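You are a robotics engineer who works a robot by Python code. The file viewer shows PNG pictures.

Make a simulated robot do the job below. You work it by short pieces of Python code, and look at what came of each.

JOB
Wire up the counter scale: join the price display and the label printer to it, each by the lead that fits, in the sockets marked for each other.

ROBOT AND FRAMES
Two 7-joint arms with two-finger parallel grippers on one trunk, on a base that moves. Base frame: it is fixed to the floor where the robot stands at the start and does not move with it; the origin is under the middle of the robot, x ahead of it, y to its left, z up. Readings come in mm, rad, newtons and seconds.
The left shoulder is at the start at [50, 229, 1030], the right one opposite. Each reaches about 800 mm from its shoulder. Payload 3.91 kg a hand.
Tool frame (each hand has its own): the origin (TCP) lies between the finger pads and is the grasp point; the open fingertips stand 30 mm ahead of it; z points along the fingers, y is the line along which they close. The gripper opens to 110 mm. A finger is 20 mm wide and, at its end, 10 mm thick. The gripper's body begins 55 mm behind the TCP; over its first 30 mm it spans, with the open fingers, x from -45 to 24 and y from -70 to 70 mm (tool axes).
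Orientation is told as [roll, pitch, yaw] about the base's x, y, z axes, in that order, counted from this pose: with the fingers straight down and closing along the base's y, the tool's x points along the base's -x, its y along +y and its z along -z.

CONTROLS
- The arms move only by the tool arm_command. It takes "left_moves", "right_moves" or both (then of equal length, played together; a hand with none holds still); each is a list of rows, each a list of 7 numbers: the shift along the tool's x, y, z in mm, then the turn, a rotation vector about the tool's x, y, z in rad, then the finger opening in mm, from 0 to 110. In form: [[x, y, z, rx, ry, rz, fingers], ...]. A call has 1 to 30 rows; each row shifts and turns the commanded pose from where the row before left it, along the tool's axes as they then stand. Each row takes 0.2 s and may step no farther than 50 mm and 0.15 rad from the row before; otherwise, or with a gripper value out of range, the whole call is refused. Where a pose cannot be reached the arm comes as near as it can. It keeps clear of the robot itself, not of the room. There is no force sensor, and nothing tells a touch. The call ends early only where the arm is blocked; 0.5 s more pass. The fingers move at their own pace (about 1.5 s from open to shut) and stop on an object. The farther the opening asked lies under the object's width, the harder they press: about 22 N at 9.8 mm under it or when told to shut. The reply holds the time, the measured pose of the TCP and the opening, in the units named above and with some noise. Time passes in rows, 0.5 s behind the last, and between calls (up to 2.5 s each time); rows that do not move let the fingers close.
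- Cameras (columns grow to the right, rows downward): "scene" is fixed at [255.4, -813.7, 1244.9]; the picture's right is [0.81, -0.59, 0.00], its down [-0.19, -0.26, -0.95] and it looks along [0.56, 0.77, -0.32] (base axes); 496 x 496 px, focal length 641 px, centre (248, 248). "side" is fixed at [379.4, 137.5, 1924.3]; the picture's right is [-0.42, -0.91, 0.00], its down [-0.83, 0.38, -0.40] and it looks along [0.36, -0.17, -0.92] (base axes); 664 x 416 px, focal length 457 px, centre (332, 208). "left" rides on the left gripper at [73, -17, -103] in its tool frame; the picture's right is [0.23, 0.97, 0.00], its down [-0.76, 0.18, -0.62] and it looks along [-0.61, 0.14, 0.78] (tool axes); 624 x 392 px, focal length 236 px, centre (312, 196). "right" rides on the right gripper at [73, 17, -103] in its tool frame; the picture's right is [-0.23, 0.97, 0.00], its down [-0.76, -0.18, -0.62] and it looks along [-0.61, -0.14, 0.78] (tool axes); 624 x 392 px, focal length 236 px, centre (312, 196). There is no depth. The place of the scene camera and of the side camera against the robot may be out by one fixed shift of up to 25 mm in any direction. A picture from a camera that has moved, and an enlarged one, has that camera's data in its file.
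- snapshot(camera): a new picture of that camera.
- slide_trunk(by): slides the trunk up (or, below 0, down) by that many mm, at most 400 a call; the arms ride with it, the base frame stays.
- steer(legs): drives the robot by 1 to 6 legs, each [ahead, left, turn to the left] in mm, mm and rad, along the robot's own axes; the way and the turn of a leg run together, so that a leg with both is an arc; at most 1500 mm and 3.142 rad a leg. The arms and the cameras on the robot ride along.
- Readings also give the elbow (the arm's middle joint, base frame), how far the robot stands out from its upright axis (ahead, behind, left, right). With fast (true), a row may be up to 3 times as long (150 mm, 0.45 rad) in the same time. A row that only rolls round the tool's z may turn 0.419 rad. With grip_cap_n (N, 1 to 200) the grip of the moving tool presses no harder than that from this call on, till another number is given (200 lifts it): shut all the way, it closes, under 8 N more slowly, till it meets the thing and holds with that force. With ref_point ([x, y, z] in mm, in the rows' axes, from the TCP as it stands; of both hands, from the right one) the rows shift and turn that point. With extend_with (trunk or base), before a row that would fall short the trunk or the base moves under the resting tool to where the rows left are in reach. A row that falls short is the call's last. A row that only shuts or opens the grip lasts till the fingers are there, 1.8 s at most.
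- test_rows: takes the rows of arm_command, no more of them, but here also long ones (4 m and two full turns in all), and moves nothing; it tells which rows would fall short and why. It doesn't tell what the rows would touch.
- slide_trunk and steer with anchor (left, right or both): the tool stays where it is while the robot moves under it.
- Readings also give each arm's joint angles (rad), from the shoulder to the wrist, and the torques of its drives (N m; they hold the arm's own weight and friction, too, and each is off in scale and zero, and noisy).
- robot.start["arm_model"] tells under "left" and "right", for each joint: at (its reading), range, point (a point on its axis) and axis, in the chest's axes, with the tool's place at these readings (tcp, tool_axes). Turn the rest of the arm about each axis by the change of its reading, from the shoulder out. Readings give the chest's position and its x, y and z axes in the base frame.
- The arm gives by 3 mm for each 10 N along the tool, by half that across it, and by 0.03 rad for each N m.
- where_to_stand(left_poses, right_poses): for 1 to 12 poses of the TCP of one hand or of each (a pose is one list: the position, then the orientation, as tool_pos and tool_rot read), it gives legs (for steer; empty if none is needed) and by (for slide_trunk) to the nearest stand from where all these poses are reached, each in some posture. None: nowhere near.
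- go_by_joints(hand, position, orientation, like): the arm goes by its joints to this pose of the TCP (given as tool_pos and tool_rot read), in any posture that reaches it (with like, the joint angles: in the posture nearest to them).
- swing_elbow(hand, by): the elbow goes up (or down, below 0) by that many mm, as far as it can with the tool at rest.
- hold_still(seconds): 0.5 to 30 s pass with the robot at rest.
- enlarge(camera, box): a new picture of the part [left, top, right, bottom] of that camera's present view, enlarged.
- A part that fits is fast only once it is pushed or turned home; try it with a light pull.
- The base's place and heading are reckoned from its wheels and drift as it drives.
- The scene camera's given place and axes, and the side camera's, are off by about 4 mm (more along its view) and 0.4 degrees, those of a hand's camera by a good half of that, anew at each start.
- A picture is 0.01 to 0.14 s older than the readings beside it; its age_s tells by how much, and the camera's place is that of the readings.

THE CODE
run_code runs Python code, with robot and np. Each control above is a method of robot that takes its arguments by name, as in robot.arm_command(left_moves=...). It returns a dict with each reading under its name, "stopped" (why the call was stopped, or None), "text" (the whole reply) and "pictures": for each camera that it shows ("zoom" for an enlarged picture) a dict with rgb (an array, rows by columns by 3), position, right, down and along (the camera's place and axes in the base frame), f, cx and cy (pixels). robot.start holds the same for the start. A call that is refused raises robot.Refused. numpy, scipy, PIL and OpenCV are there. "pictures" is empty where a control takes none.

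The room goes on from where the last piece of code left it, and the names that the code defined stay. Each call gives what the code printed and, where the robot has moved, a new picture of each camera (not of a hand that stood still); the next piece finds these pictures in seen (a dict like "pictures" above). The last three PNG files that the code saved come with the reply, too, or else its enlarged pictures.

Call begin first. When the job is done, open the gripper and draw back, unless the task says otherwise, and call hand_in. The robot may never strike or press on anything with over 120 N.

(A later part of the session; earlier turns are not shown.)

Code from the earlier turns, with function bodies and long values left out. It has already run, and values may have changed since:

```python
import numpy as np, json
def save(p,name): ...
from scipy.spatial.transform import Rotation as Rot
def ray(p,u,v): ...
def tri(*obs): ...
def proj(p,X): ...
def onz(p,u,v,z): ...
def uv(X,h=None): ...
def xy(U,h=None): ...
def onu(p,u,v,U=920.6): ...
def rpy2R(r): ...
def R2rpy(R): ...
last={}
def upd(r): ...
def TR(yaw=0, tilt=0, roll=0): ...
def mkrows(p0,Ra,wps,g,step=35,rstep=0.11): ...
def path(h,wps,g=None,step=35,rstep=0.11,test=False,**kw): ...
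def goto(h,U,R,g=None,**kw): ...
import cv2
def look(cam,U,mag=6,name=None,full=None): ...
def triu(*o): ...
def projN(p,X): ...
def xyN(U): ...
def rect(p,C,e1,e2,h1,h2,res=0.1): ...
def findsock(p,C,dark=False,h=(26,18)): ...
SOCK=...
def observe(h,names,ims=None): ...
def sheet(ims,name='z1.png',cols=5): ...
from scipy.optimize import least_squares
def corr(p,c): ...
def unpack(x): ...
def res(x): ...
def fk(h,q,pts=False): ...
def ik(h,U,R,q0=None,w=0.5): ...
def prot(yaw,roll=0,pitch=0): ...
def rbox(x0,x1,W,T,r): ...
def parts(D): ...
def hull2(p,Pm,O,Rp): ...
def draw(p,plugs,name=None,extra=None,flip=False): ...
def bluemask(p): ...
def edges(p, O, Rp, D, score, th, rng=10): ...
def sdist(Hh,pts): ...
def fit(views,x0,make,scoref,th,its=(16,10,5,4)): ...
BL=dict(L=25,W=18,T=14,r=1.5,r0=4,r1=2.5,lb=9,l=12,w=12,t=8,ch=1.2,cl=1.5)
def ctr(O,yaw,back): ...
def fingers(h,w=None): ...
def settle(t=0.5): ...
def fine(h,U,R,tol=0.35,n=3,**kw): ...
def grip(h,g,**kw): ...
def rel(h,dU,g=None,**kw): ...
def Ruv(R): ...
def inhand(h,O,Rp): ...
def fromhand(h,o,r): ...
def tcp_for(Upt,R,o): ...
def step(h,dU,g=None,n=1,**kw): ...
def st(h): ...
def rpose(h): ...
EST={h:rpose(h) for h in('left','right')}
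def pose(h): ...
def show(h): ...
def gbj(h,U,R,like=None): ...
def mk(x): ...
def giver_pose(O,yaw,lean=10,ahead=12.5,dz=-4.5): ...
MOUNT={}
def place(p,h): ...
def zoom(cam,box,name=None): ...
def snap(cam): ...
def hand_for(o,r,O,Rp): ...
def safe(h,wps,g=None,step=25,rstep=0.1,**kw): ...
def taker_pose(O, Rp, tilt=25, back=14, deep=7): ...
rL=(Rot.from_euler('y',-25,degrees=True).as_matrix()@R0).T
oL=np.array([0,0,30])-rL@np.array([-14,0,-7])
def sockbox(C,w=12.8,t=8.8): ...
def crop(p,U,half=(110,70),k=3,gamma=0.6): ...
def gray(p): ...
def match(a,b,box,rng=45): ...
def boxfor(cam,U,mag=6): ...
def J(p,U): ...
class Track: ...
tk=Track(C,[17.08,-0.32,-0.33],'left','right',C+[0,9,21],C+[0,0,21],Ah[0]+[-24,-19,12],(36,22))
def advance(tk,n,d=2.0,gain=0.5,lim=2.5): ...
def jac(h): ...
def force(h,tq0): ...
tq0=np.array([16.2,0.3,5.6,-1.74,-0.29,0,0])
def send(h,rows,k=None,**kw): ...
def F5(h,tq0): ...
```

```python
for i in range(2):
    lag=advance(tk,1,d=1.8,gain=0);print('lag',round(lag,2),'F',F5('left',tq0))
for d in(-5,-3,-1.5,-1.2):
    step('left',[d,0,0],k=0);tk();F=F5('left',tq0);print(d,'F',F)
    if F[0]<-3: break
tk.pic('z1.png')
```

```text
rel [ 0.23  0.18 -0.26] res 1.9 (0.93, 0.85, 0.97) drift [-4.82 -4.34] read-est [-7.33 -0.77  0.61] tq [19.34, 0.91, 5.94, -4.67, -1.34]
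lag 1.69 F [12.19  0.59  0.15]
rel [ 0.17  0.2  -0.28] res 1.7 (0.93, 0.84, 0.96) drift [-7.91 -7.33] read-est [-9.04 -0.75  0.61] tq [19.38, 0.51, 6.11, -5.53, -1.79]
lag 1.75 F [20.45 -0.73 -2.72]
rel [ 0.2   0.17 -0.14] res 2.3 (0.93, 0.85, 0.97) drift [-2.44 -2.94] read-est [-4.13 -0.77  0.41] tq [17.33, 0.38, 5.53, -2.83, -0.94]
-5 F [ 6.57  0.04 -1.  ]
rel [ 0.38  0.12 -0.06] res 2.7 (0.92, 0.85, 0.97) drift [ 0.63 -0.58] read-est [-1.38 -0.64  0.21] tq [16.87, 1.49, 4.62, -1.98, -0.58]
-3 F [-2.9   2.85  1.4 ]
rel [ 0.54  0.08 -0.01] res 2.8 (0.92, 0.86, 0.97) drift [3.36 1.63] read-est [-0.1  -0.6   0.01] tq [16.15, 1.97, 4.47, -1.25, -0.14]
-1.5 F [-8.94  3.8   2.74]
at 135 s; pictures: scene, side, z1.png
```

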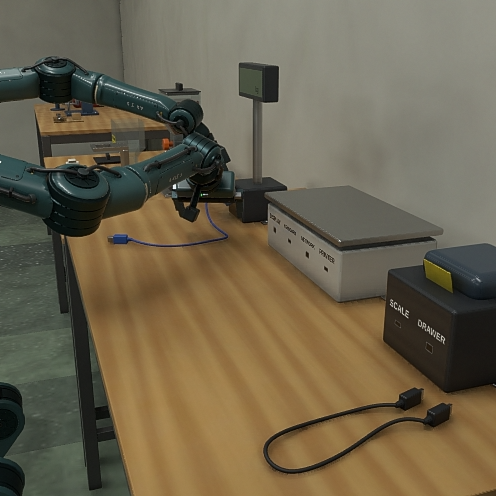

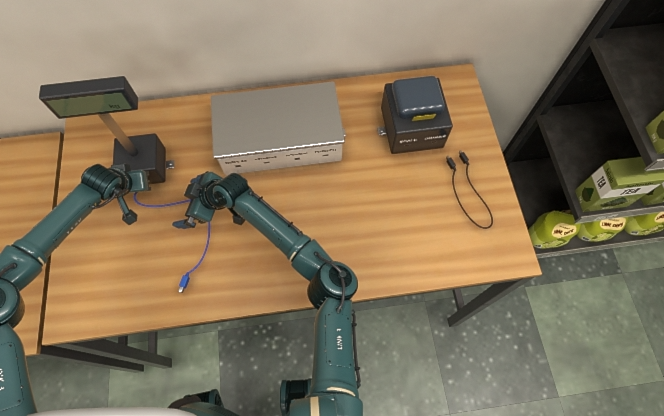

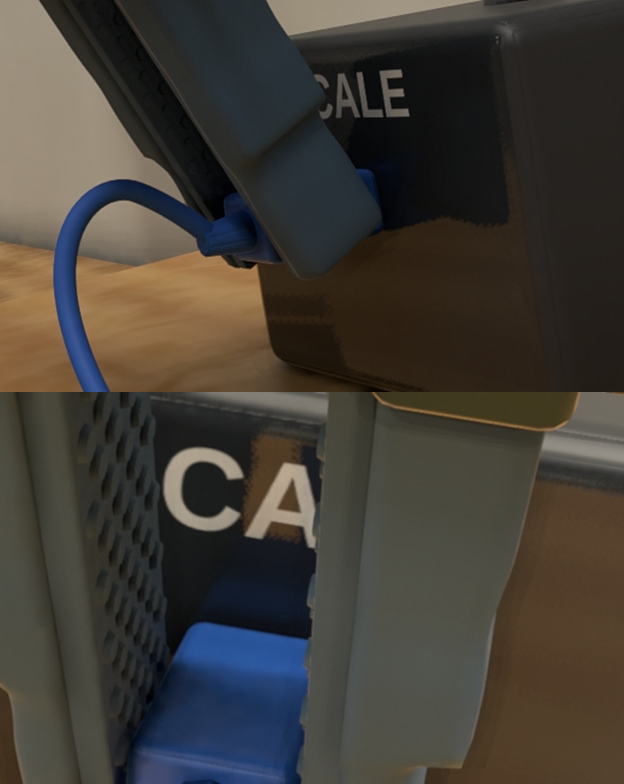

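```python
step('left',[5.5,0,0],k=0,n=2);tk();print(F5('left',tq0))
step('left',[-3.6,0,0],k=0);tk();print(F5('left',tq0))
grip('left',36)
step('left',[-3,0,25],n=3);step('left',[-25,0,45],n=3);show('left');settle()
Rb=look('right',[890,651,865],6);draw(Rb,[],'z1.png',flip=True)
La=look('left',[890,651,865],4);draw(La,[],'z2.png',flip=True);
```

```text
rel [ 0.37  0.09 -0.14] res 2.1 (0.92, 0.86, 0.97) drift [-4.04 -3.18] read-est [-5.29 -0.61  0.31] tq [18.01, 1.14, 5.29, -3.83, -1.08]
[ 7.7   1.39 -0.42]
rel [ 0.44  0.09 -0.1 ] res 2.6 (0.92, 0.87, 0.97) drift [0.94 0.13] read-est [-1.78 -0.64  0.21] tq [17.08, 1.75, 4.78, -2.78, -0.61]
[-0.54  2.95  1.13]
left est [883.37 652.53 884.69] read-est [-1.77 -0.32  0.21] [-0.001, 0.003, -0.0] grip 35.8 q [1.67, 0.33, -2.02, 0.92, -1.5, 0.94, -2.49]
left est [855.45 651.45 954.51] read-est [ 0.4  -1.13 -0.31] [-0.001, 0.0, -0.0] grip 35.8 q [1.84, 0.42, -2.04, 1.14, -1.49, 1.03, -2.4]
at 139 s; pictures: scene, left, side, z1.png, z2.png
```

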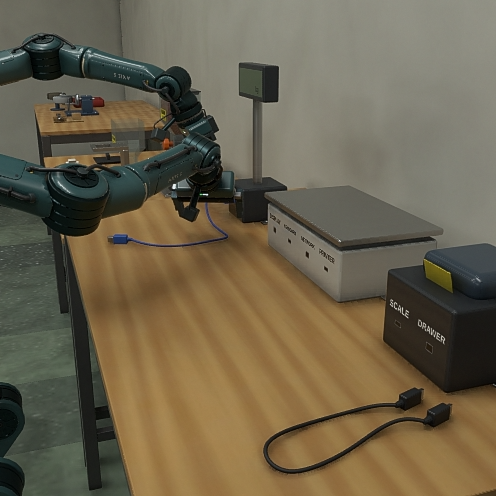

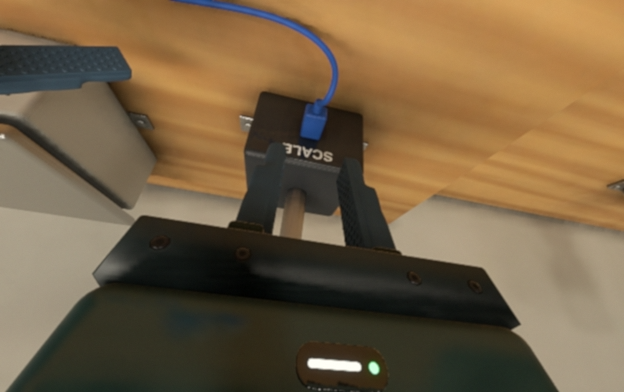

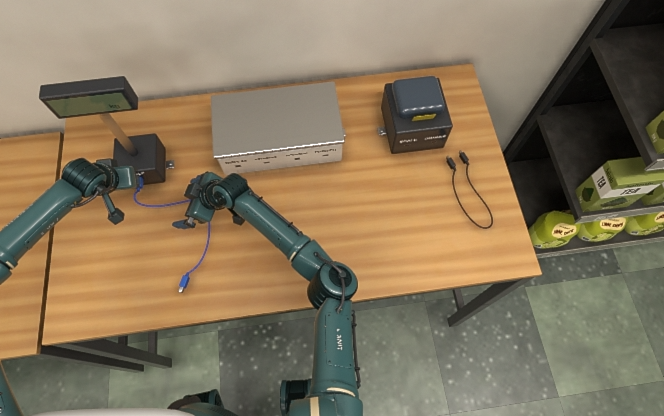

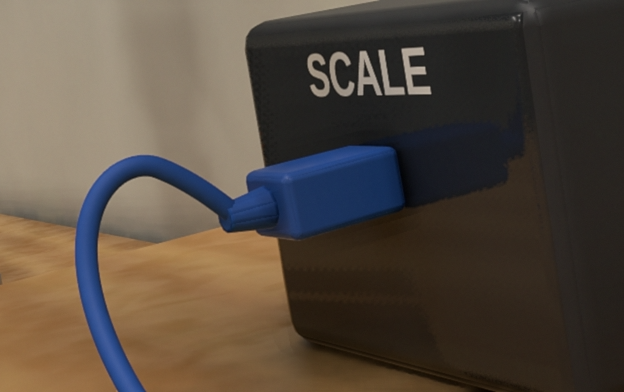

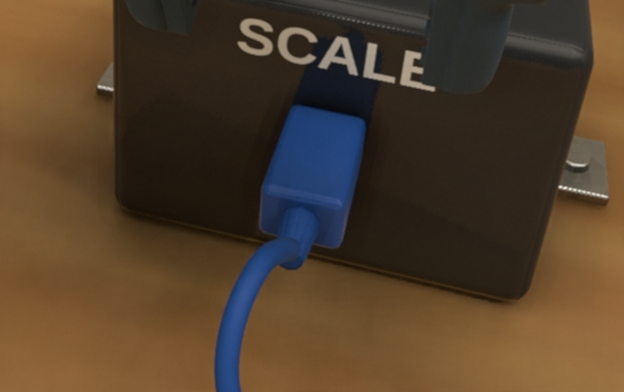

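```python
safe('left',[([760,700,1020],TR(0,25)),([620,800,1030],TR(0,20,-15))],g=34)
safe('right',[([770,480,980],TR(68,40)),([640,300,1090],TR(100,10))],g=24)
q0=[1.8,0.5,-1.7,1.8,-1.3,1.6,2.0]
q,e,_=ik('right',[640,300,1090],TR(168,0),q0);print(q,e)
qq=q
for U,R in[([606,554,856],TR(168,-10)),([640,490,920],TR(230,-10)),([680,440,920],TR(300,-10,20)),([750,425,930],TR(360,-10,50))]:
    qq,e,_=ik('right',U,R,qq);print(qq,e)
print(ik('left',[705,455,930],TR(0,25,-40)))
```

```text
left est [ 619.91  799.44 1029.3 ] read-est [-0.09 -0.56 -0.7 ] [-0.001, 0.0, 0.002] grip 34.1 q [2.24, 1.4, -1.99, 2.04, -1.38, 1.31, -2.45]
right est [ 640.56  299.95 1088.8 ] read-est [ 0.56 -0.05 -1.2 ] [-0.001, 0.002, -0.001] grip 23.5 q [1.73, 0.72, -1.24, 1.65, 1.86, -1.87, -0.72]
[ 1.95  0.68 -1.53  1.66 -1.24  1.82  1.23] 0.0
[ 1.56 -0.02 -1.76  1.54 -1.75  1.42  1.79] 0.0
[ 1.62  0.28 -1.63  1.67 -1.61  1.37  0.51] 0.0
[ 1.59  0.51 -1.62  1.73 -1.65  1.15 -0.9 ] 0.0
[ 1.25  0.39 -1.12  1.04 -1.15  1.4  -2.7 ] 0.01
(array([ 1.62,  0.54, -1.77,  1.81, -1.97,  0.66, -1.48]), 0.01, array([ 520.3 ,  842.54, 1115.38]))
at 145 s; pictures: scene, right, left, side
```

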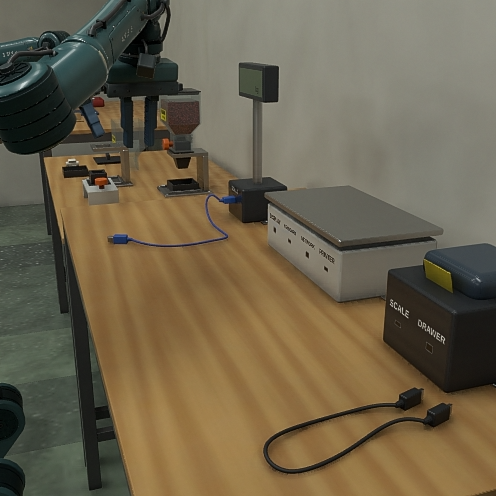

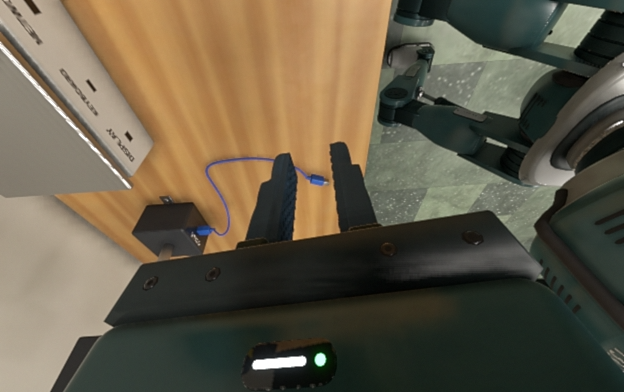

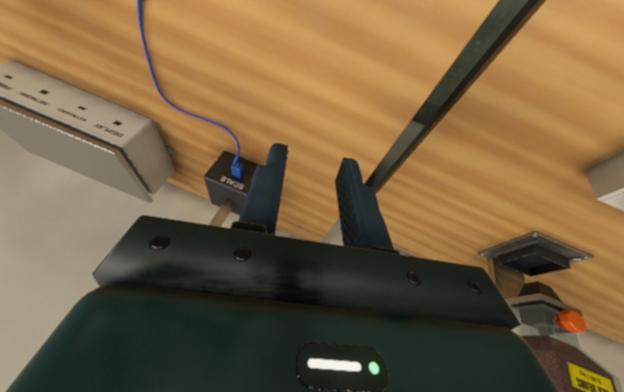

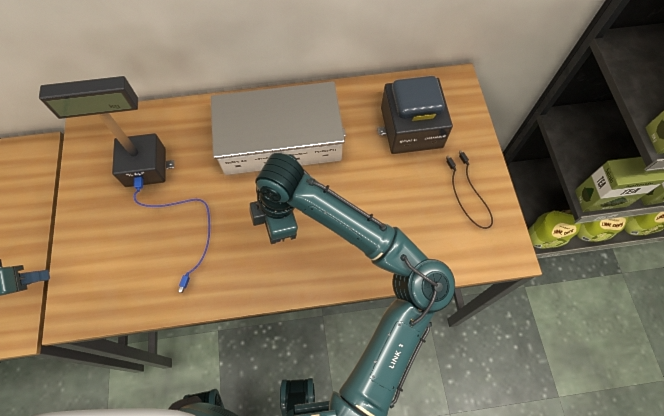

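```python
gbj('right',[640,300,1090],TR(168,0),like=q.tolist())
safe('right',[([615,520,960],TR(168,-5)),([608,553,885],TR(168,-10))]);settle()
Ra=look('right',[620,552,830],3)
mk1=lambda x:[(np.array([x[0],x[1],830]),prot(x[2],90),BL)]
draw(Ra,mk1([618,552,168]),'z1.png');
```

```text
right est [ 640.  300. 1090.] read-est [0.74 0.1  1.3 ] [0.0, -0.004, -0.001] grip 23.5 q [1.98, 0.68, -1.58, 1.66, -1.23, 1.78, 1.22]
right est [607.41 553.7  885.05] read-est [-0.59  0.7   0.05] [0.0, 0.001, -0.001] grip 23.5 q [1.68, -0.03, -1.81, 1.55, -1.62, 1.37, 1.79]
at 155 s; pictures: scene, right, side, z1.png
```

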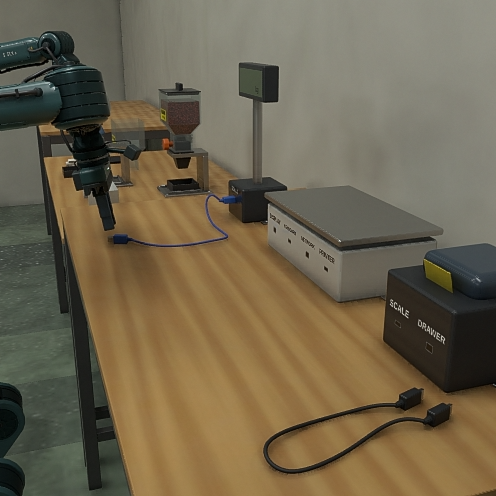

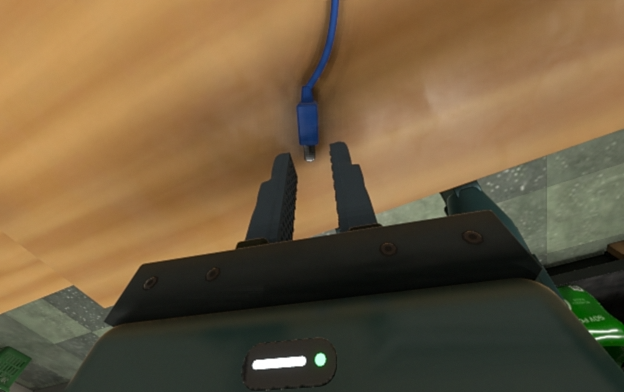

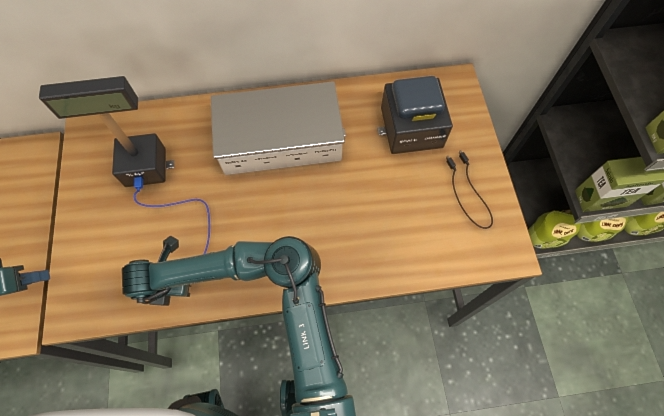

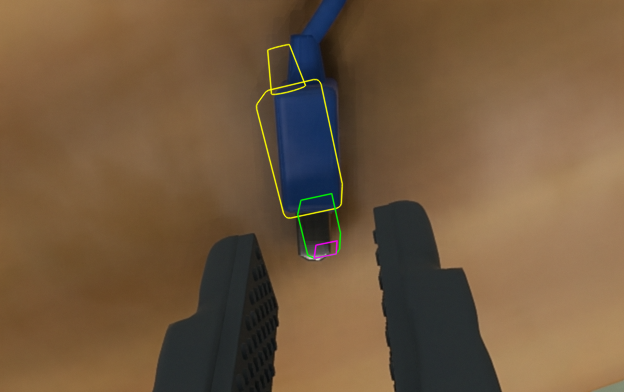

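```python
BL.update(l=13.5,cl=2.0,ch=1.8)
# right camera: side offset set from the fingers
MOUNT['right']=(MOUNT['right'][0]+[0,-1.0,0],MOUNT['right'][1])
Ra=look('right',[620,552,830],3)
x=fit([Ra],[619,552,157],mk1,bluemask,0.03);draw(Ra,mk1(x),'z1.png',fingers('right'))
T,Rg=giver_pose(mk1(x)[0][0],x[2])
goto('right',T+[0,0,15],Rg,step=10,rstep=0.06);settle()
Rb=look('right',mk1(x)[0][0]+[8,0,0],3.5)
x=fit([Rb],x,mk1,bluemask,0.06);draw(Rb,mk1(x),'z2.png',fingers('right'))
T,Rg=giver_pose(mk1(x)[0][0],x[2],dz=-5)
goto('right',T,Rg,step=5);settle();show('right')
zoom('scene',[85,200,155,270],'z3.png');
```

```text
fit [618.76 553.46 157.57] rms px 1.14 [[71]]
fit [618.56 553.63 157.74] rms px 1.05 [[54]]
right est [602.31 560.36 854.52] read-est [ 1.14 -0.3  -0.42] [0.002, 0.002, -0.001] grip 23.5 q [1.63, -0.08, -1.85, 1.51, -1.66, 1.36, 1.98]
at 159 s; pictures: scene, right, side, z1.png, z2.png, z3.png
```

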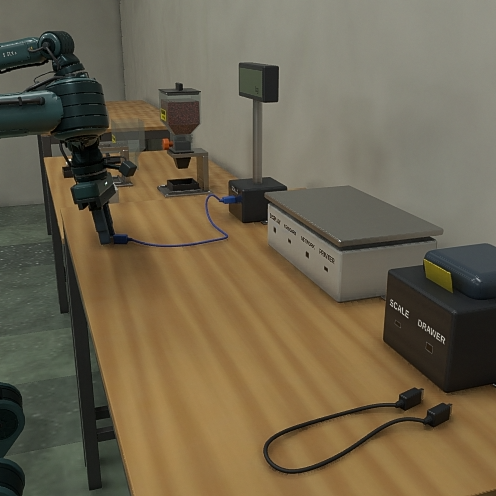

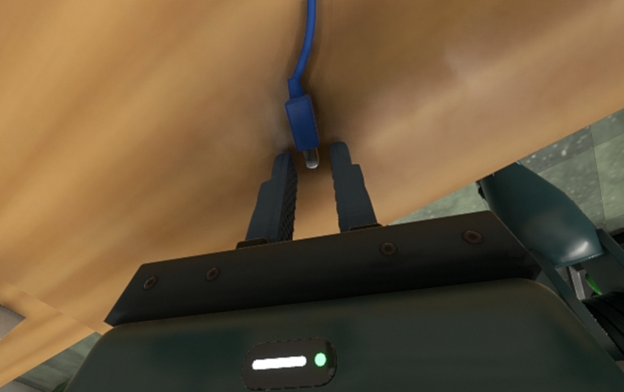

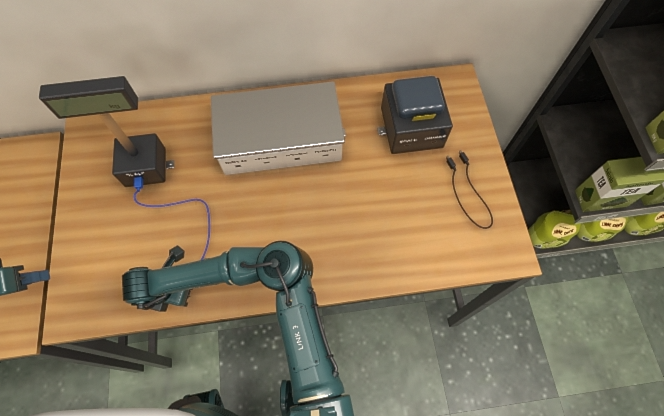

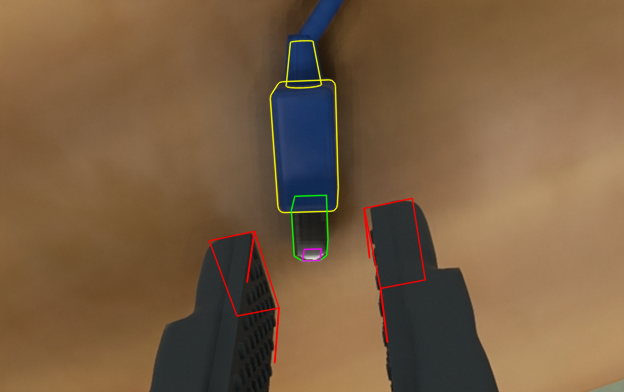

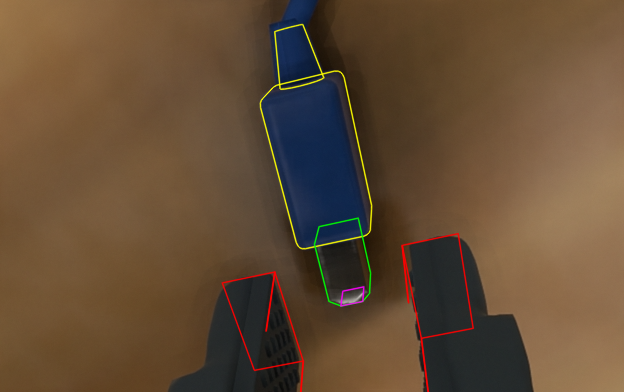

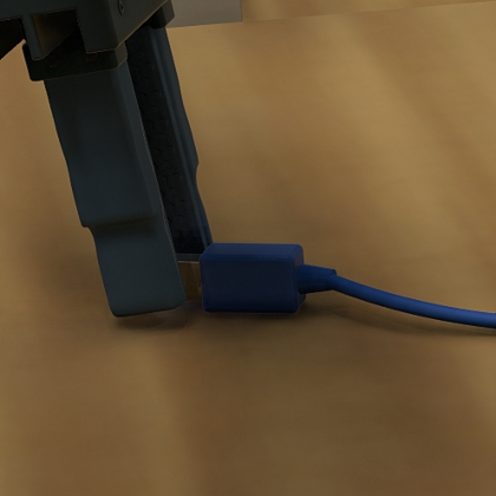

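```python
grip('right',0)
oA,rA=inhand('right',mk1(x)[0][0],prot(x[2],90));oA[1]=0;print(oA)
step('right',[0,0,25],n=4);settle()
Ah=(*fromhand('right',oA,rA),BL)
Rb=look('right',Ah[0],3);draw(Rb,[Ah],'z1.png',fingers('right'))
if 5<last['right_grip_width']<9:
    wps=[hand_for(oA,rA,O,prot(y,90+rl,pt)) for O,y,rl,pt in[([625,535,880],180,0,0),([640,490,895],230,0,0),([675,455,905],285,10,0),([710,445,910],330,30,0),([735,445,915],360,48,0)]]
    safe('right',wps)
```

```text
right est [602.31 560.36 854.52] read-est [ 1.14 -0.3  -0.32] [0.002, 0.002, -0.001] grip 7.2 q [1.63, -0.08, -1.85, 1.51, -1.66, 1.36, 1.98]
[13.06  0.   27.2 ]
right est [751.72 426.68 930.73] read-est [-0.83  0.29 -1.13] [0.0, -0.0, -0.0] grip 7.2 q [1.34, 0.4, -1.29, 1.03, -1.04, 1.34, -2.72]
at 170 s; pictures: scene, right, side, z1.png
```

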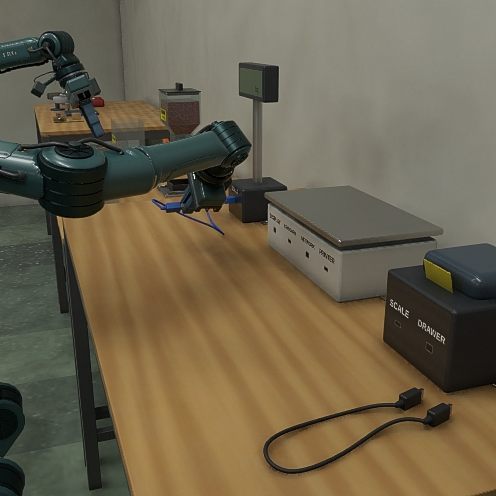

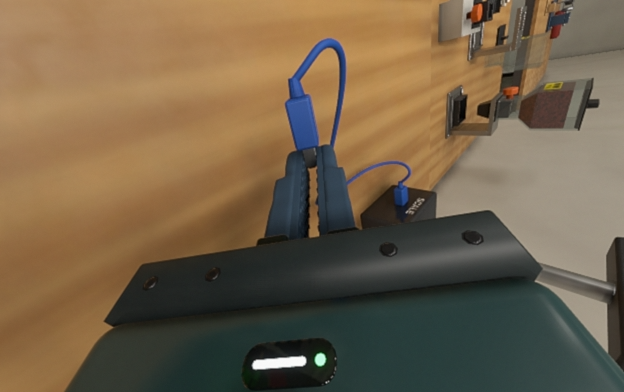

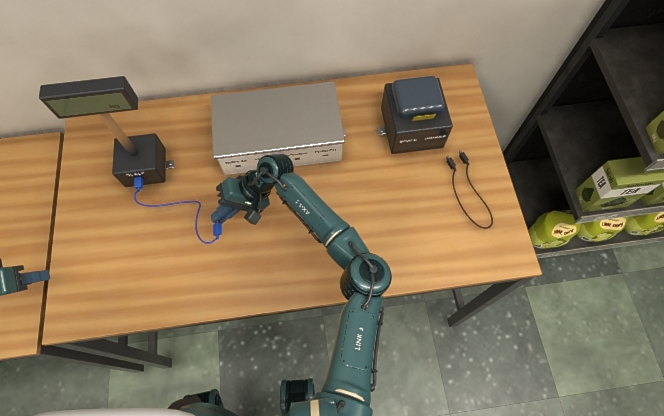

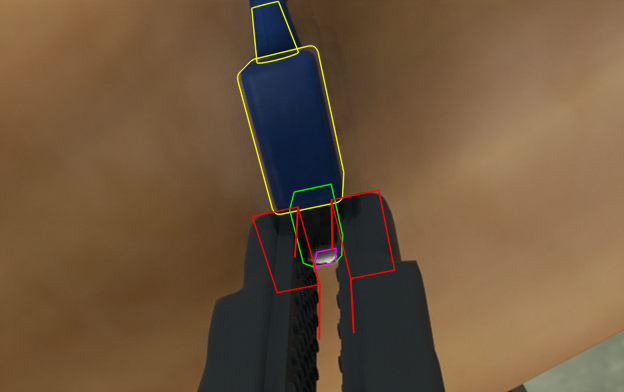

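```python
O,Rp=fromhand('right',oA,rA)
if Rp[2,2]<0: Rp=Rp@np.diag([1,-1,-1])
T,Rt=taker_pose(O,Rp);zt=Ruv(Rt)[:,2];yt=Ruv(Rt)[:,1];print(O,T)
safe('left',[(T-zt*140,Rt),(T-zt*55,Rt)],g=34);settle()
Ah=(O,Rp,BL)
La=look('left',O,2);draw(La,[Ah],'z1.png',fingers('left'))
Rb=look('right',O,1.5);draw(Rb,[Ah],'z2.png',fingers('left'));
```

```text
[734.17 444.85 914.23] [707.46 458.4  929.12]
left est [684.19 491.74 966.85] read-est [ 0.08 -0.12  0.85] [0.002, 0.001, 0.002] grip 34.1 q [1.92, 0.64, -2.04, 1.96, -1.87, 0.47, -1.39]
at 174 s; pictures: scene, left, side, z1.png, z2.png
```

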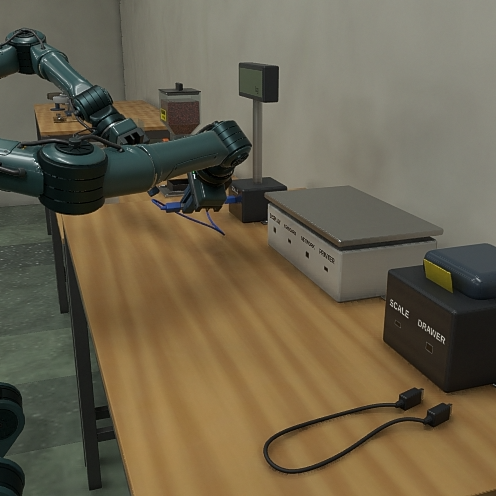

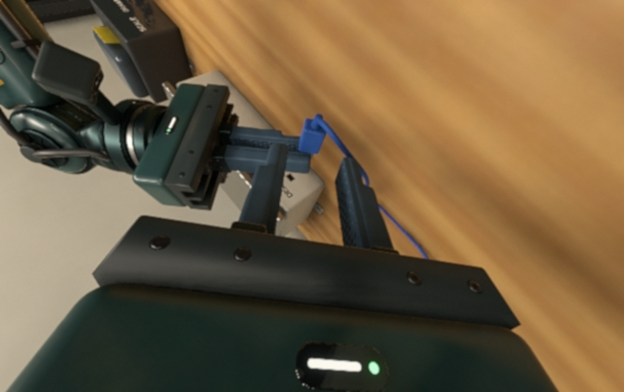

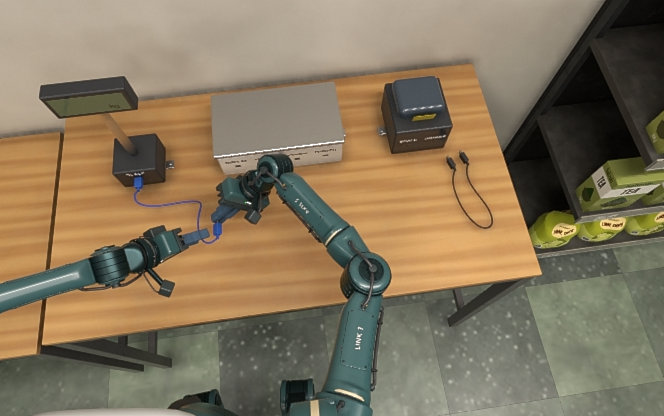

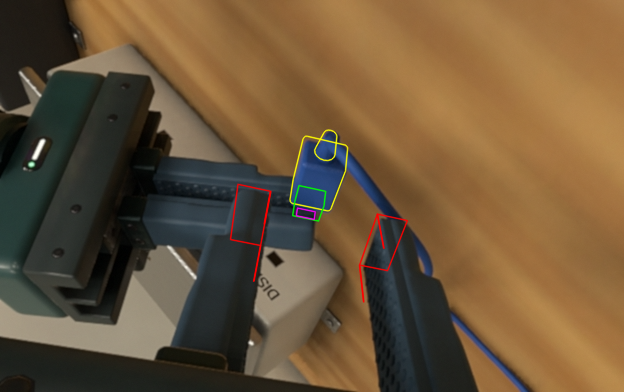

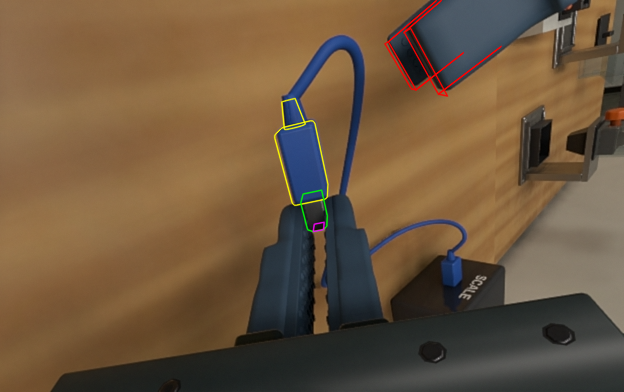

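```python
def dens(P_,n=12): 
    P_=np.array(P_,float);return np.concatenate([np.linspace(P_[i],P_[i+1],n,endpoint=False) for i in range(len(P_)-1)])
cl=dens([(328,133),(335,142),(360,175),(385,210),(410,240),(425,262),(432,277),(455,315),(490,355)])
for q in [(310,68),(325,48),(340,41),(355,50),(360,75),(356,110),(350,150),(344,190)]:
    c=sorted([(tri((Rb,*q),(La,*w))[1][0],i) for i,w in enumerate(cl)])[0]
    X=uv(tri((Rb,*q),(La,*cl[c[1]]))[0]);print(q,c[0],X,'tool',Ruv(Rt).T@(X-T))
```

```text
(310, 68) 0.02 [690.11 451.36 921.51] tool [20.11 -0.13  2.03]
(325, 48) 0.18 [685.64 456.41 925.53] tool [21.45  0.9  -5.63]
(340, 41) 0.0 [684.51 462.09 927.47] tool [ 20.25   3.81 -10.88]
(355, 50) 0.17 [687.83 470.37 926.46] tool [ 15.22  10.63 -13.83]
(360, 75) 0.16 [696.15 477.32 921.52] tool [  7.26  19.11 -11.21]
(356, 110) 0.04 [709.28 483.25 912.03] tool [-3.31 29.9  -2.89]
(350, 150) 0.0 [727.84 490.04 898.53] tool [-17.78  44.02   9.92]
(344, 190) 0.0 [751.84 497.4  882.27] tool [-36.47  60.42  26.53]
at 174 s; pictures: none, as the robot has not moved
```

```python
step('left',-zt*60,n=2)
safe('right',[hand_for(oA,rA,[715,385,925],prot(-35,90+48))]);settle()
O,Rp=fromhand('right',oA,rA)
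if Rp[2,2]<0: Rp=Rp@np.diag([1,-1,-1])
T,Rt=taker_pose(O,Rp);zt=Ruv(Rt)[:,2];yt=Ruv(Rt)[:,1];print(O,T)
safe('left',[(T-zt*100,Rt),(T-zt*55,Rt)],g=34);settle()
Ah=(O,Rp,BL)
def fingers_at(T,Rt,w):
    return [[T+Ruv(Rt)@np.array([x,s*(w/2+y),z]) for x,y,z in[(-10,0,-20),(-10,0,30),(10,0,30),(10,0,-20),(10,0,30),(10,10,30),(-10,10,30),(-10,0,30)]] for s in(-1,1)]
La=look('left',O,2);draw(La,[Ah],'z1.png',fingers_at(T,Rt,34))
Rb=look('right',O,1.5);draw(Rb,[Ah],'z2.png',fingers_at(T,Rt,34));
```

```text
right est [718.93 360.53 942.41] read-est [-0.03  0.54  0.99] [0.002, 0.002, 0.0] grip 7.2 q [1.35, 0.86, -1.4, 1.71, -1.33, 0.81, -1.93]
[714.94 385.57 926.05] [700.86 411.91 941.12]
left est [700.21 454.29 978.92] read-est [-0.78  1.79  0.68] [-0.003, 0.001, -0.002] grip 34.1 q [1.63, 0.52, -1.68, 1.52, -0.94, 0.84, -2.83]
at 180 s; pictures: scene, right, left, side, z1.png, z2.png
```

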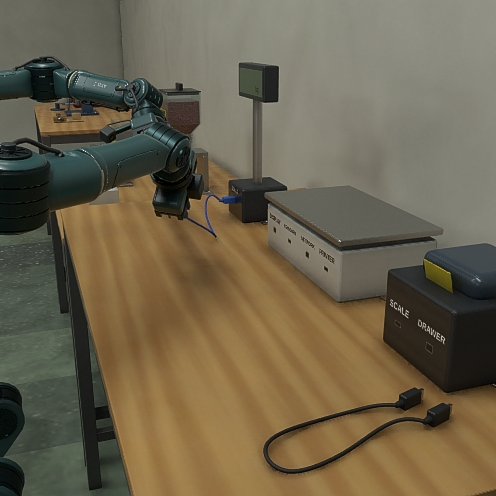

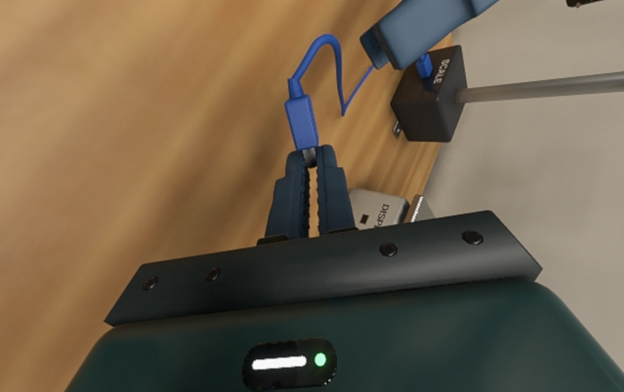

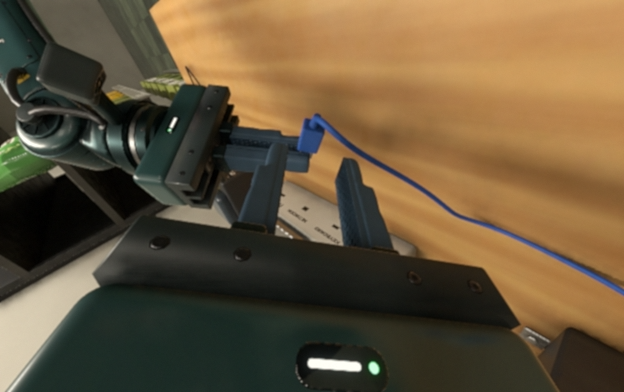

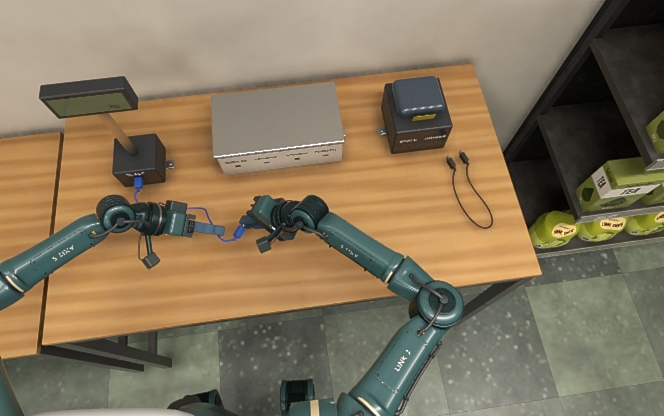

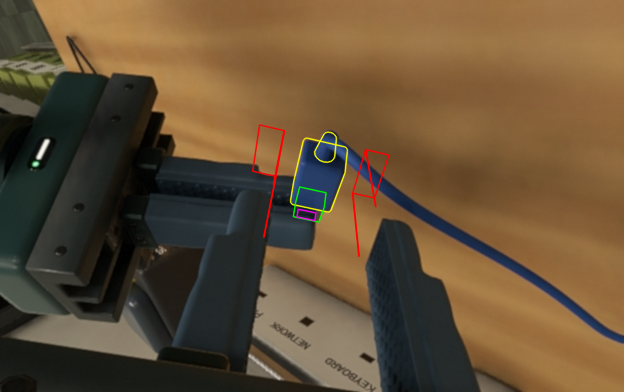

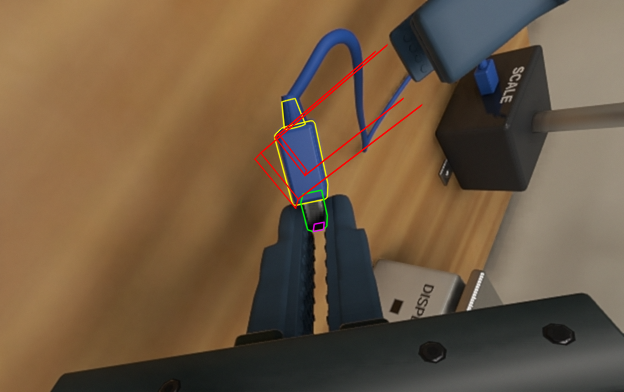

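```python
cl=dens([(330,133),(345,150),(365,178),(400,205),(450,232),(500,258),(560,292)])
for q in [(310,63),(322,44),(338,34),(352,42),(358,65),(359,95),(361,125)]:
    c=sorted([(tri((Rb,*q),(La,*w))[1][0],i) for i,w in enumerate(cl)])[0]
    X=uv(tri((Rb,*q),(La,*cl[c[1]]))[0]);print(q,c[0],X,'tool',Ruv(Rt).T@(X-T))
```

```text
(310, 63) 0.09 [681.78 417.62 933.23] tool [21.38  0.65  1.16]
(322, 44) 0.05 [680.38 423.22 936.95] tool [23.1   0.99 -5.49]
(338, 34) 0.05 [682.4  429.35 939.18] tool [ 22.34   4.09 -11.52]
(352, 42) 0.05 [689.2  433.92 938.43] tool [ 17.74  10.27 -14.4 ]
(358, 65) 0.0 [701.8  439.06 930.51] tool [ 10.3   24.06 -12.88]
(359, 95) 0.07 [725.28 451.03 909.8 ] tool [-1.04 55.19 -7.8 ]
(361, 125) 0.45 [764.17 471.54 875.65] tool [-19.67 107.07   0.01]
at 180 s; pictures: none, as the robot has not moved
```

```python
xt=Ruv(Rt)[:,0]
path('left',[(T-zt*45-xt*7,Rt),(T-zt*18-xt*6,Rt),(T,Rt)],g=31,step=6);settle();show('left');show('right')
Ah2=(*fromhand('left',oL,rL),BL)
La=look('left',O,4);draw(La,[Ah2],'z1.png',fingers('left'))
Rb=look('right',O-[12,-8,0],3);draw(Rb,[],'z2.png');
```

```text
left est [700.9  411.51 941.26] read-est [-0.03 -0.52  0.54] [0.001, -0.001, -0.002] grip 31.0 q [1.57, 0.39, -1.71, 1.44, -0.99, 0.76, -2.8]
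right est [718.93 360.53 942.41] read-est [0.13 0.38 0.89] [0.0, 0.002, 0.002] grip 7.2 q [1.34, 0.86, -1.4, 1.71, -1.33, 0.81, -1.94]
at 183 s; pictures: scene, left, side, z1.png, z2.png
```

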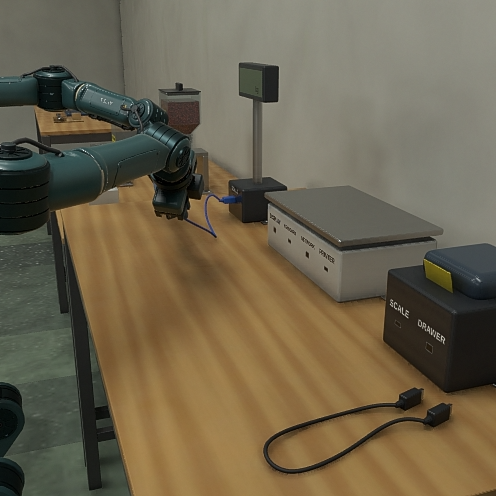

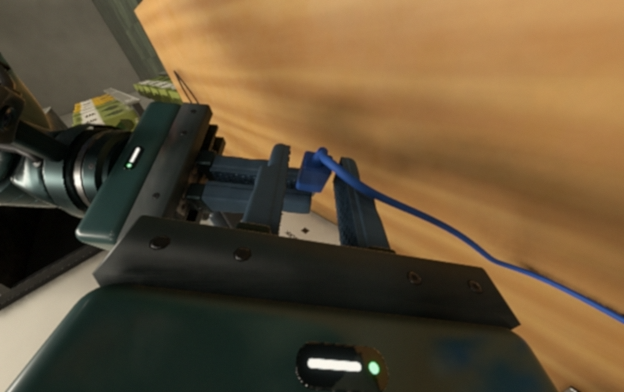

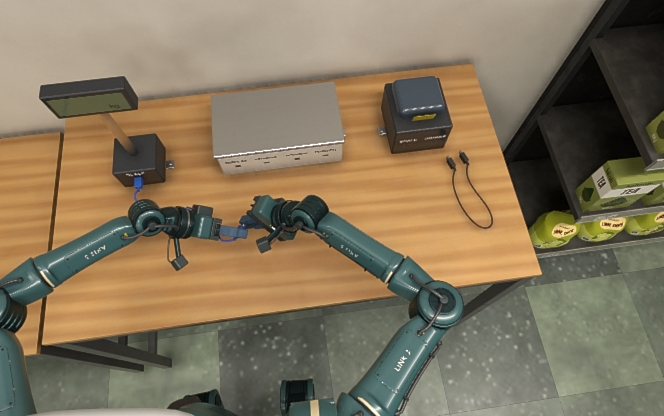

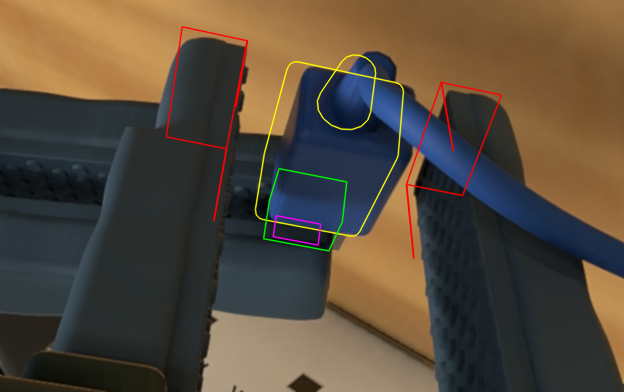

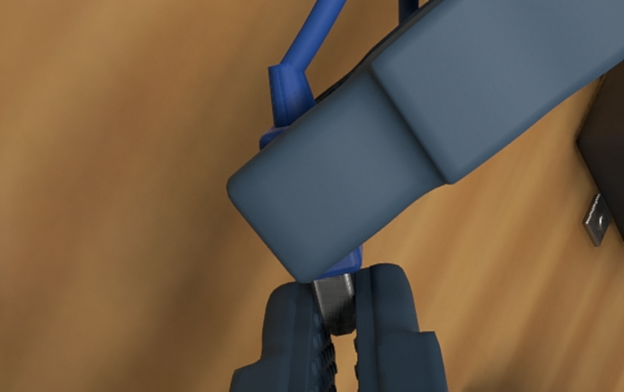

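```python
step('left',yt*1.4-Rp[:,0]*1.2);settle()
grip('left',0);settle()
Rb=look('right',O-[12,-8,0],3);draw(Rb,[],'z2.png')
if 16<last['left_grip_width']<18.5:
    grip('right',26)
    zr=Ruv(pose('right')[1])[:,2]
    step('right',-zr*30,n=3);step('right',-zr*80+[0,0,10],n=3);show('right')
    safe('right',[([650,150,1090],TR(-10,10,10))],g=110)
    safe('left',[hand_for(oL,rL,[770,410,905],prot(0,0))]);settle()
    Ah=(*fromhand('left',oL,rL),BL)
    La=look('left',Ah[0],4);draw(La,[Ah],'z1.png')
```

```text
left est [700.51 413.05 940.35] read-est [ 0.03 -0.59  1.55] [0.001, -0.001, -0.002] grip 17.3 q [1.57, 0.4, -1.71, 1.45, -1.0, 0.76, -2.8]
right est [718.93 360.53 942.41] read-est [0.2  0.5  0.79] [0.0, 0.002, 0.0] grip 26.1 q [1.34, 0.86, -1.4, 1.71, -1.33, 0.81, -1.94]
right est [ 688.76  284.06 1025.44] read-est [0.4  0.52 0.56] [-0.0, 0.001, -0.001] grip 26.1 q [1.43, 1.08, -1.27, 1.8, -1.16, 1.02, -2.0]
right est [ 650.43  149.66 1089.75] read-est [ 0.43 -0.34 -0.25] [-0.001, -0.001, -0.001] grip 110.0 q [1.74, 1.12, -1.28, 1.74, -1.43, 1.74, -2.3]
left est [743.6  410.33 925.44] read-est [0.28 0.33 0.26] [-0.002, -0.0, 0.002] grip 17.3 q [1.97, -0.11, -2.21, 1.29, -1.41, 0.96, -1.76]
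at 193 s; pictures: scene, right, left, side, z2.png, z1.png
```

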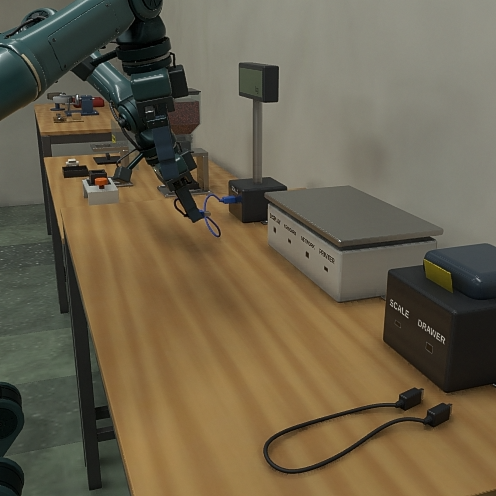

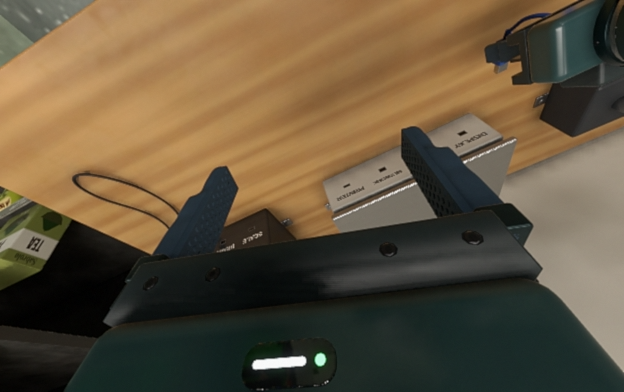

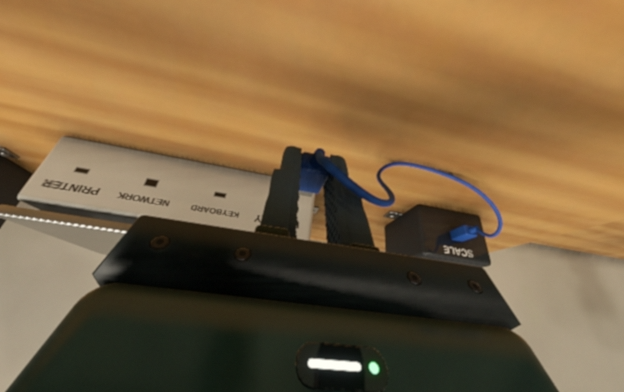

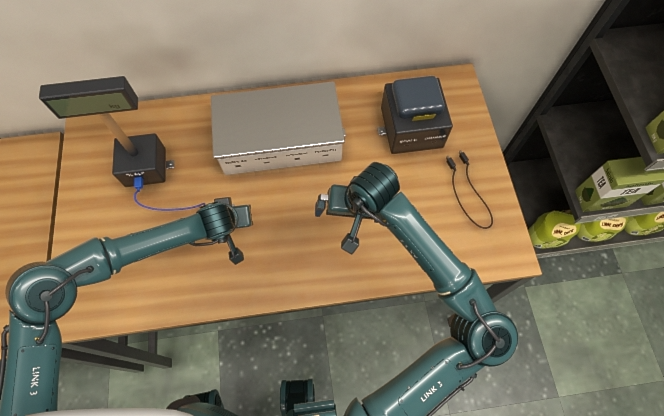

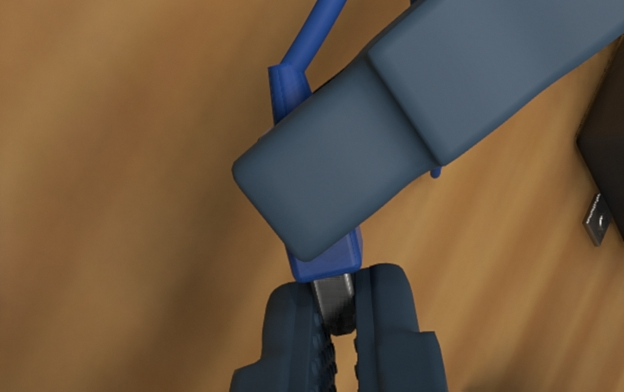

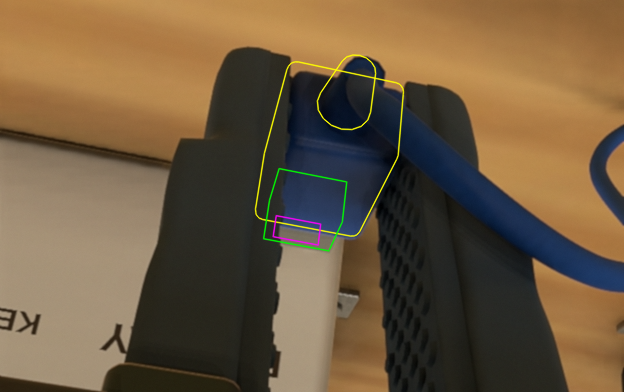

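```python
r=upd(robot.steer(legs=[[0,-170,0]],anchor='left'));print(r['text'])
show('left');show('right')
EST['right']=rpose('right');EST['left']=rpose('left')
print(uv([*last['robot x, y, heading'][:2],0]))
print(ik('left',[883,397,885],TR(0,25)))
q,e,_=ik('right',[640,60,1090],TR(68,40),[1.6,0.9,-1.4,1.7,1.9,-1.3,-0.5]);print(q,e)
print(ik('right',[805,262,890],TR(68,45),q))
```

```text
t: 197.4
left_tool_pos: [832.3, 184.4, 927.1]
left_tool_rot: [-0.005, -0.436, -0.293]
left_grip_width: 17.3
left_joint angles: [2.087, 0.335, -2.349, 1.67, -1.562, 0.817, -1.827]
left_joint torques: [13.89, 0.84, 5.05, -2.44, -0.32, -0.07, 0.09]
left_elbow: [665.8, 453.9, 1252.2]
right_tool_pos: [617.0, -201.4, 1090.5]
right_tool_rot: [0.176, -0.176, -0.499]
right_grip_width: 110.0
right_joint angles: [1.74, 1.122, -1.281, 1.745, -1.426, 1.744, -2.3]
right_joint torques: [10.83, -1.24, 5.99, -1.44, -0.12, -0.31, 0.09]
right_elbow: [309.1, -292.2, 1145.8]
trunk travel left (down, up): [-337.0, 166.0]
robot x, y, heading: [270.9, 242.9, -0.304]
stands out: [575.0, 295.0, 388.0, 566.0]
chest position: [272.0, 243.4, 1116.8]
chest axes: [[0.9542, -0.2992, 0.0], [0.2992, 0.9542, -0.0003], [0.0001, 0.0003, 1.0]]
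left est [743.6  410.33 925.44] read-est [0.41 5.8  1.66] [-0.002, 0.001, -0.006] grip 17.3 q [2.09, 0.34, -2.35, 1.67, -1.56, 0.82, -1.83]
right est [ 650.43  149.66 1089.75] read-est [  -1.57 -164.98    0.75] [-0.001, -0.002, -0.002] grip 110.0 q [1.74, 1.12, -1.28, 1.74, -1.43, 1.74, -2.3]
[189.53 310.59   0.  ]
(array([ 1.68,  0.07, -2.17,  0.77, -1.35,  0.91, -2.41]), 0.01, array([ 552.99,  542.68, 1139.82]))
[ 1.65  1.23 -1.29  1.85  2.06 -1.31 -0.54] 0.0
(array([ 1.33,  0.46, -1.45,  1.19,  1.82, -0.83, -0.68]), 0.0, array([ 514.73,  -41.95, 1050.11]))
at 197 s; pictures: scene, right, left, side
```

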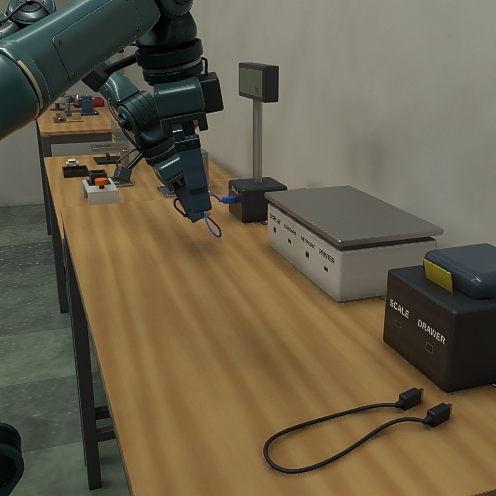

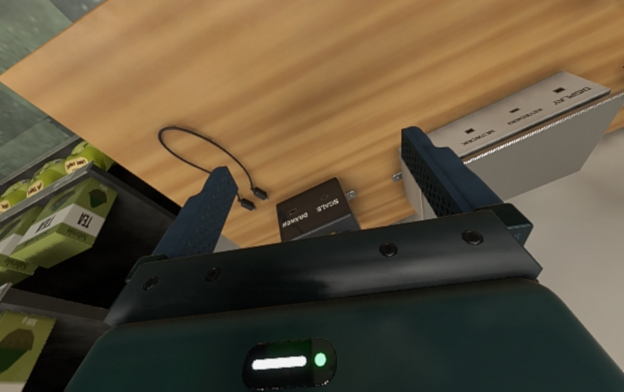

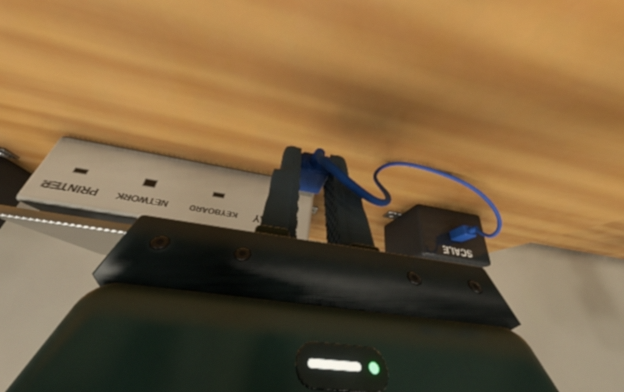

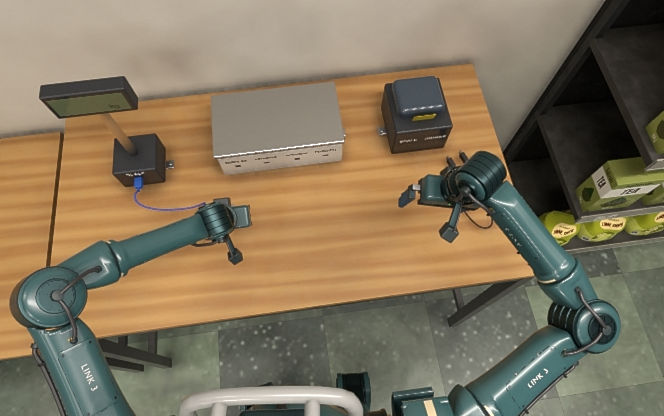

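```python
OB2=[]
def observe2(h,names,ims=None):
    settle();f=snap(h)
    for n in names:
        c=proj(f,xy(SOCK[n]))
        if not(20<c[0]<604 and 15<c[1]<300) or (xy(SOCK[n])-f['position'])@f['along']<0: continue
        p=look(h,SOCK[n],6 if np.linalg.norm(xy(SOCK[n])-f['position'])>230 else 4,full=f)
        c,im,sz=findsock(p,SOCK[n])
        if ims is not None: ims.append(cv2.resize(im,None,fx=0.3,fy=0.3,interpolation=cv2.INTER_AREA))
        if c is None: print(h,n,'none');continue
        OB2.append(dict(h=h,n=n,px=proj(p,xy(c)),p={a:b for a,b in p.items() if a!='rgb'}));print(h,n,c,sz)
SOCK0={k:np.array(v,float) for k,v in SOCK.items()}
def refit(ref=300):
    def P_(x,n):
        s=SOCK0[n];return s+[x[0]-x[3]*(s[1]-ref),x[1],x[2]]
    def f(x):
        r=[]
        for o in OB2:
            X=xy(P_(x,o['n']));r+=list((proj(o['p'],X)-o['px'])/o['p']['f']*np.linalg.norm(X-o['p']['position']))
        return np.r_[r,x[3]*60]
    s=least_squares(f,np.zeros(4),x_scale=[1,1,1,.003]);print('shift',s.x[:3],'turn',round(s.x[3],4),'res',s.fun)
    for n in SOCK0: SOCK[n]=P_(s.x,n)
    return s.x
ims=[]
observe2('left',['K','N','P'],ims);observe2('right',['D','K','N'],ims)
gbj('right',[640,60,1090],TR(68,40),like=q.tolist())
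safe('right',[([740,200,960],TR(60,45))])
observe2('right',['D','K','N','P'],ims)
refit();sheet(ims,cols=5)
```

```text
left K [910.37 325.89 866.38] [13.02  5.52]
left N [910.56 246.3  866.75] [12.86  8.85]
left P [910.75 171.35 867.07] [13.14  5.56]
right D [910.18 398.04 865.89] [12.89  8.82]
right K [910.37 323.34 866.3 ] [13.14  5.55]
right N [910.56 243.75 866.74] [12.82  8.79]
right est [ 640.   60. 1090.] read-est [-0.61  0.68 -0.1 ] [-0.002, 0.0, -0.001] grip 110.0 q [1.6, 1.22, -1.22, 1.85, 2.04, -1.32, -0.52]
right est [739.6  199.68 959.2 ] read-est [-0.4  -0.32 -0.8 ] [-0.0, 0.003, 0.002] grip 110.0 q [1.4, 0.8, -1.39, 1.68, 1.64, -0.88, -0.25]
right D [910.18 399.06 867.23] [12.82  8.86]
right K [910.37 324.56 867.01] [13.1   5.52]
right N [910.56 245.2  866.78] [12.87  8.83]
right P [910.75 170.69 866.56] [13.14  5.6 ]
shift [1.37 2.81 0.86] turn -0.0004 res [-0.78 -0.14 -0.25 -0.48  0.57 -0.84  1.88  0.57  1.07  0.31  0.87 -0.16 -0.77 -0.91 -0.89 -0.74 -0.86 -0.56 -1.23 -0.44 -0.02]
at 206 s; pictures: scene, right, side, z1.png
```

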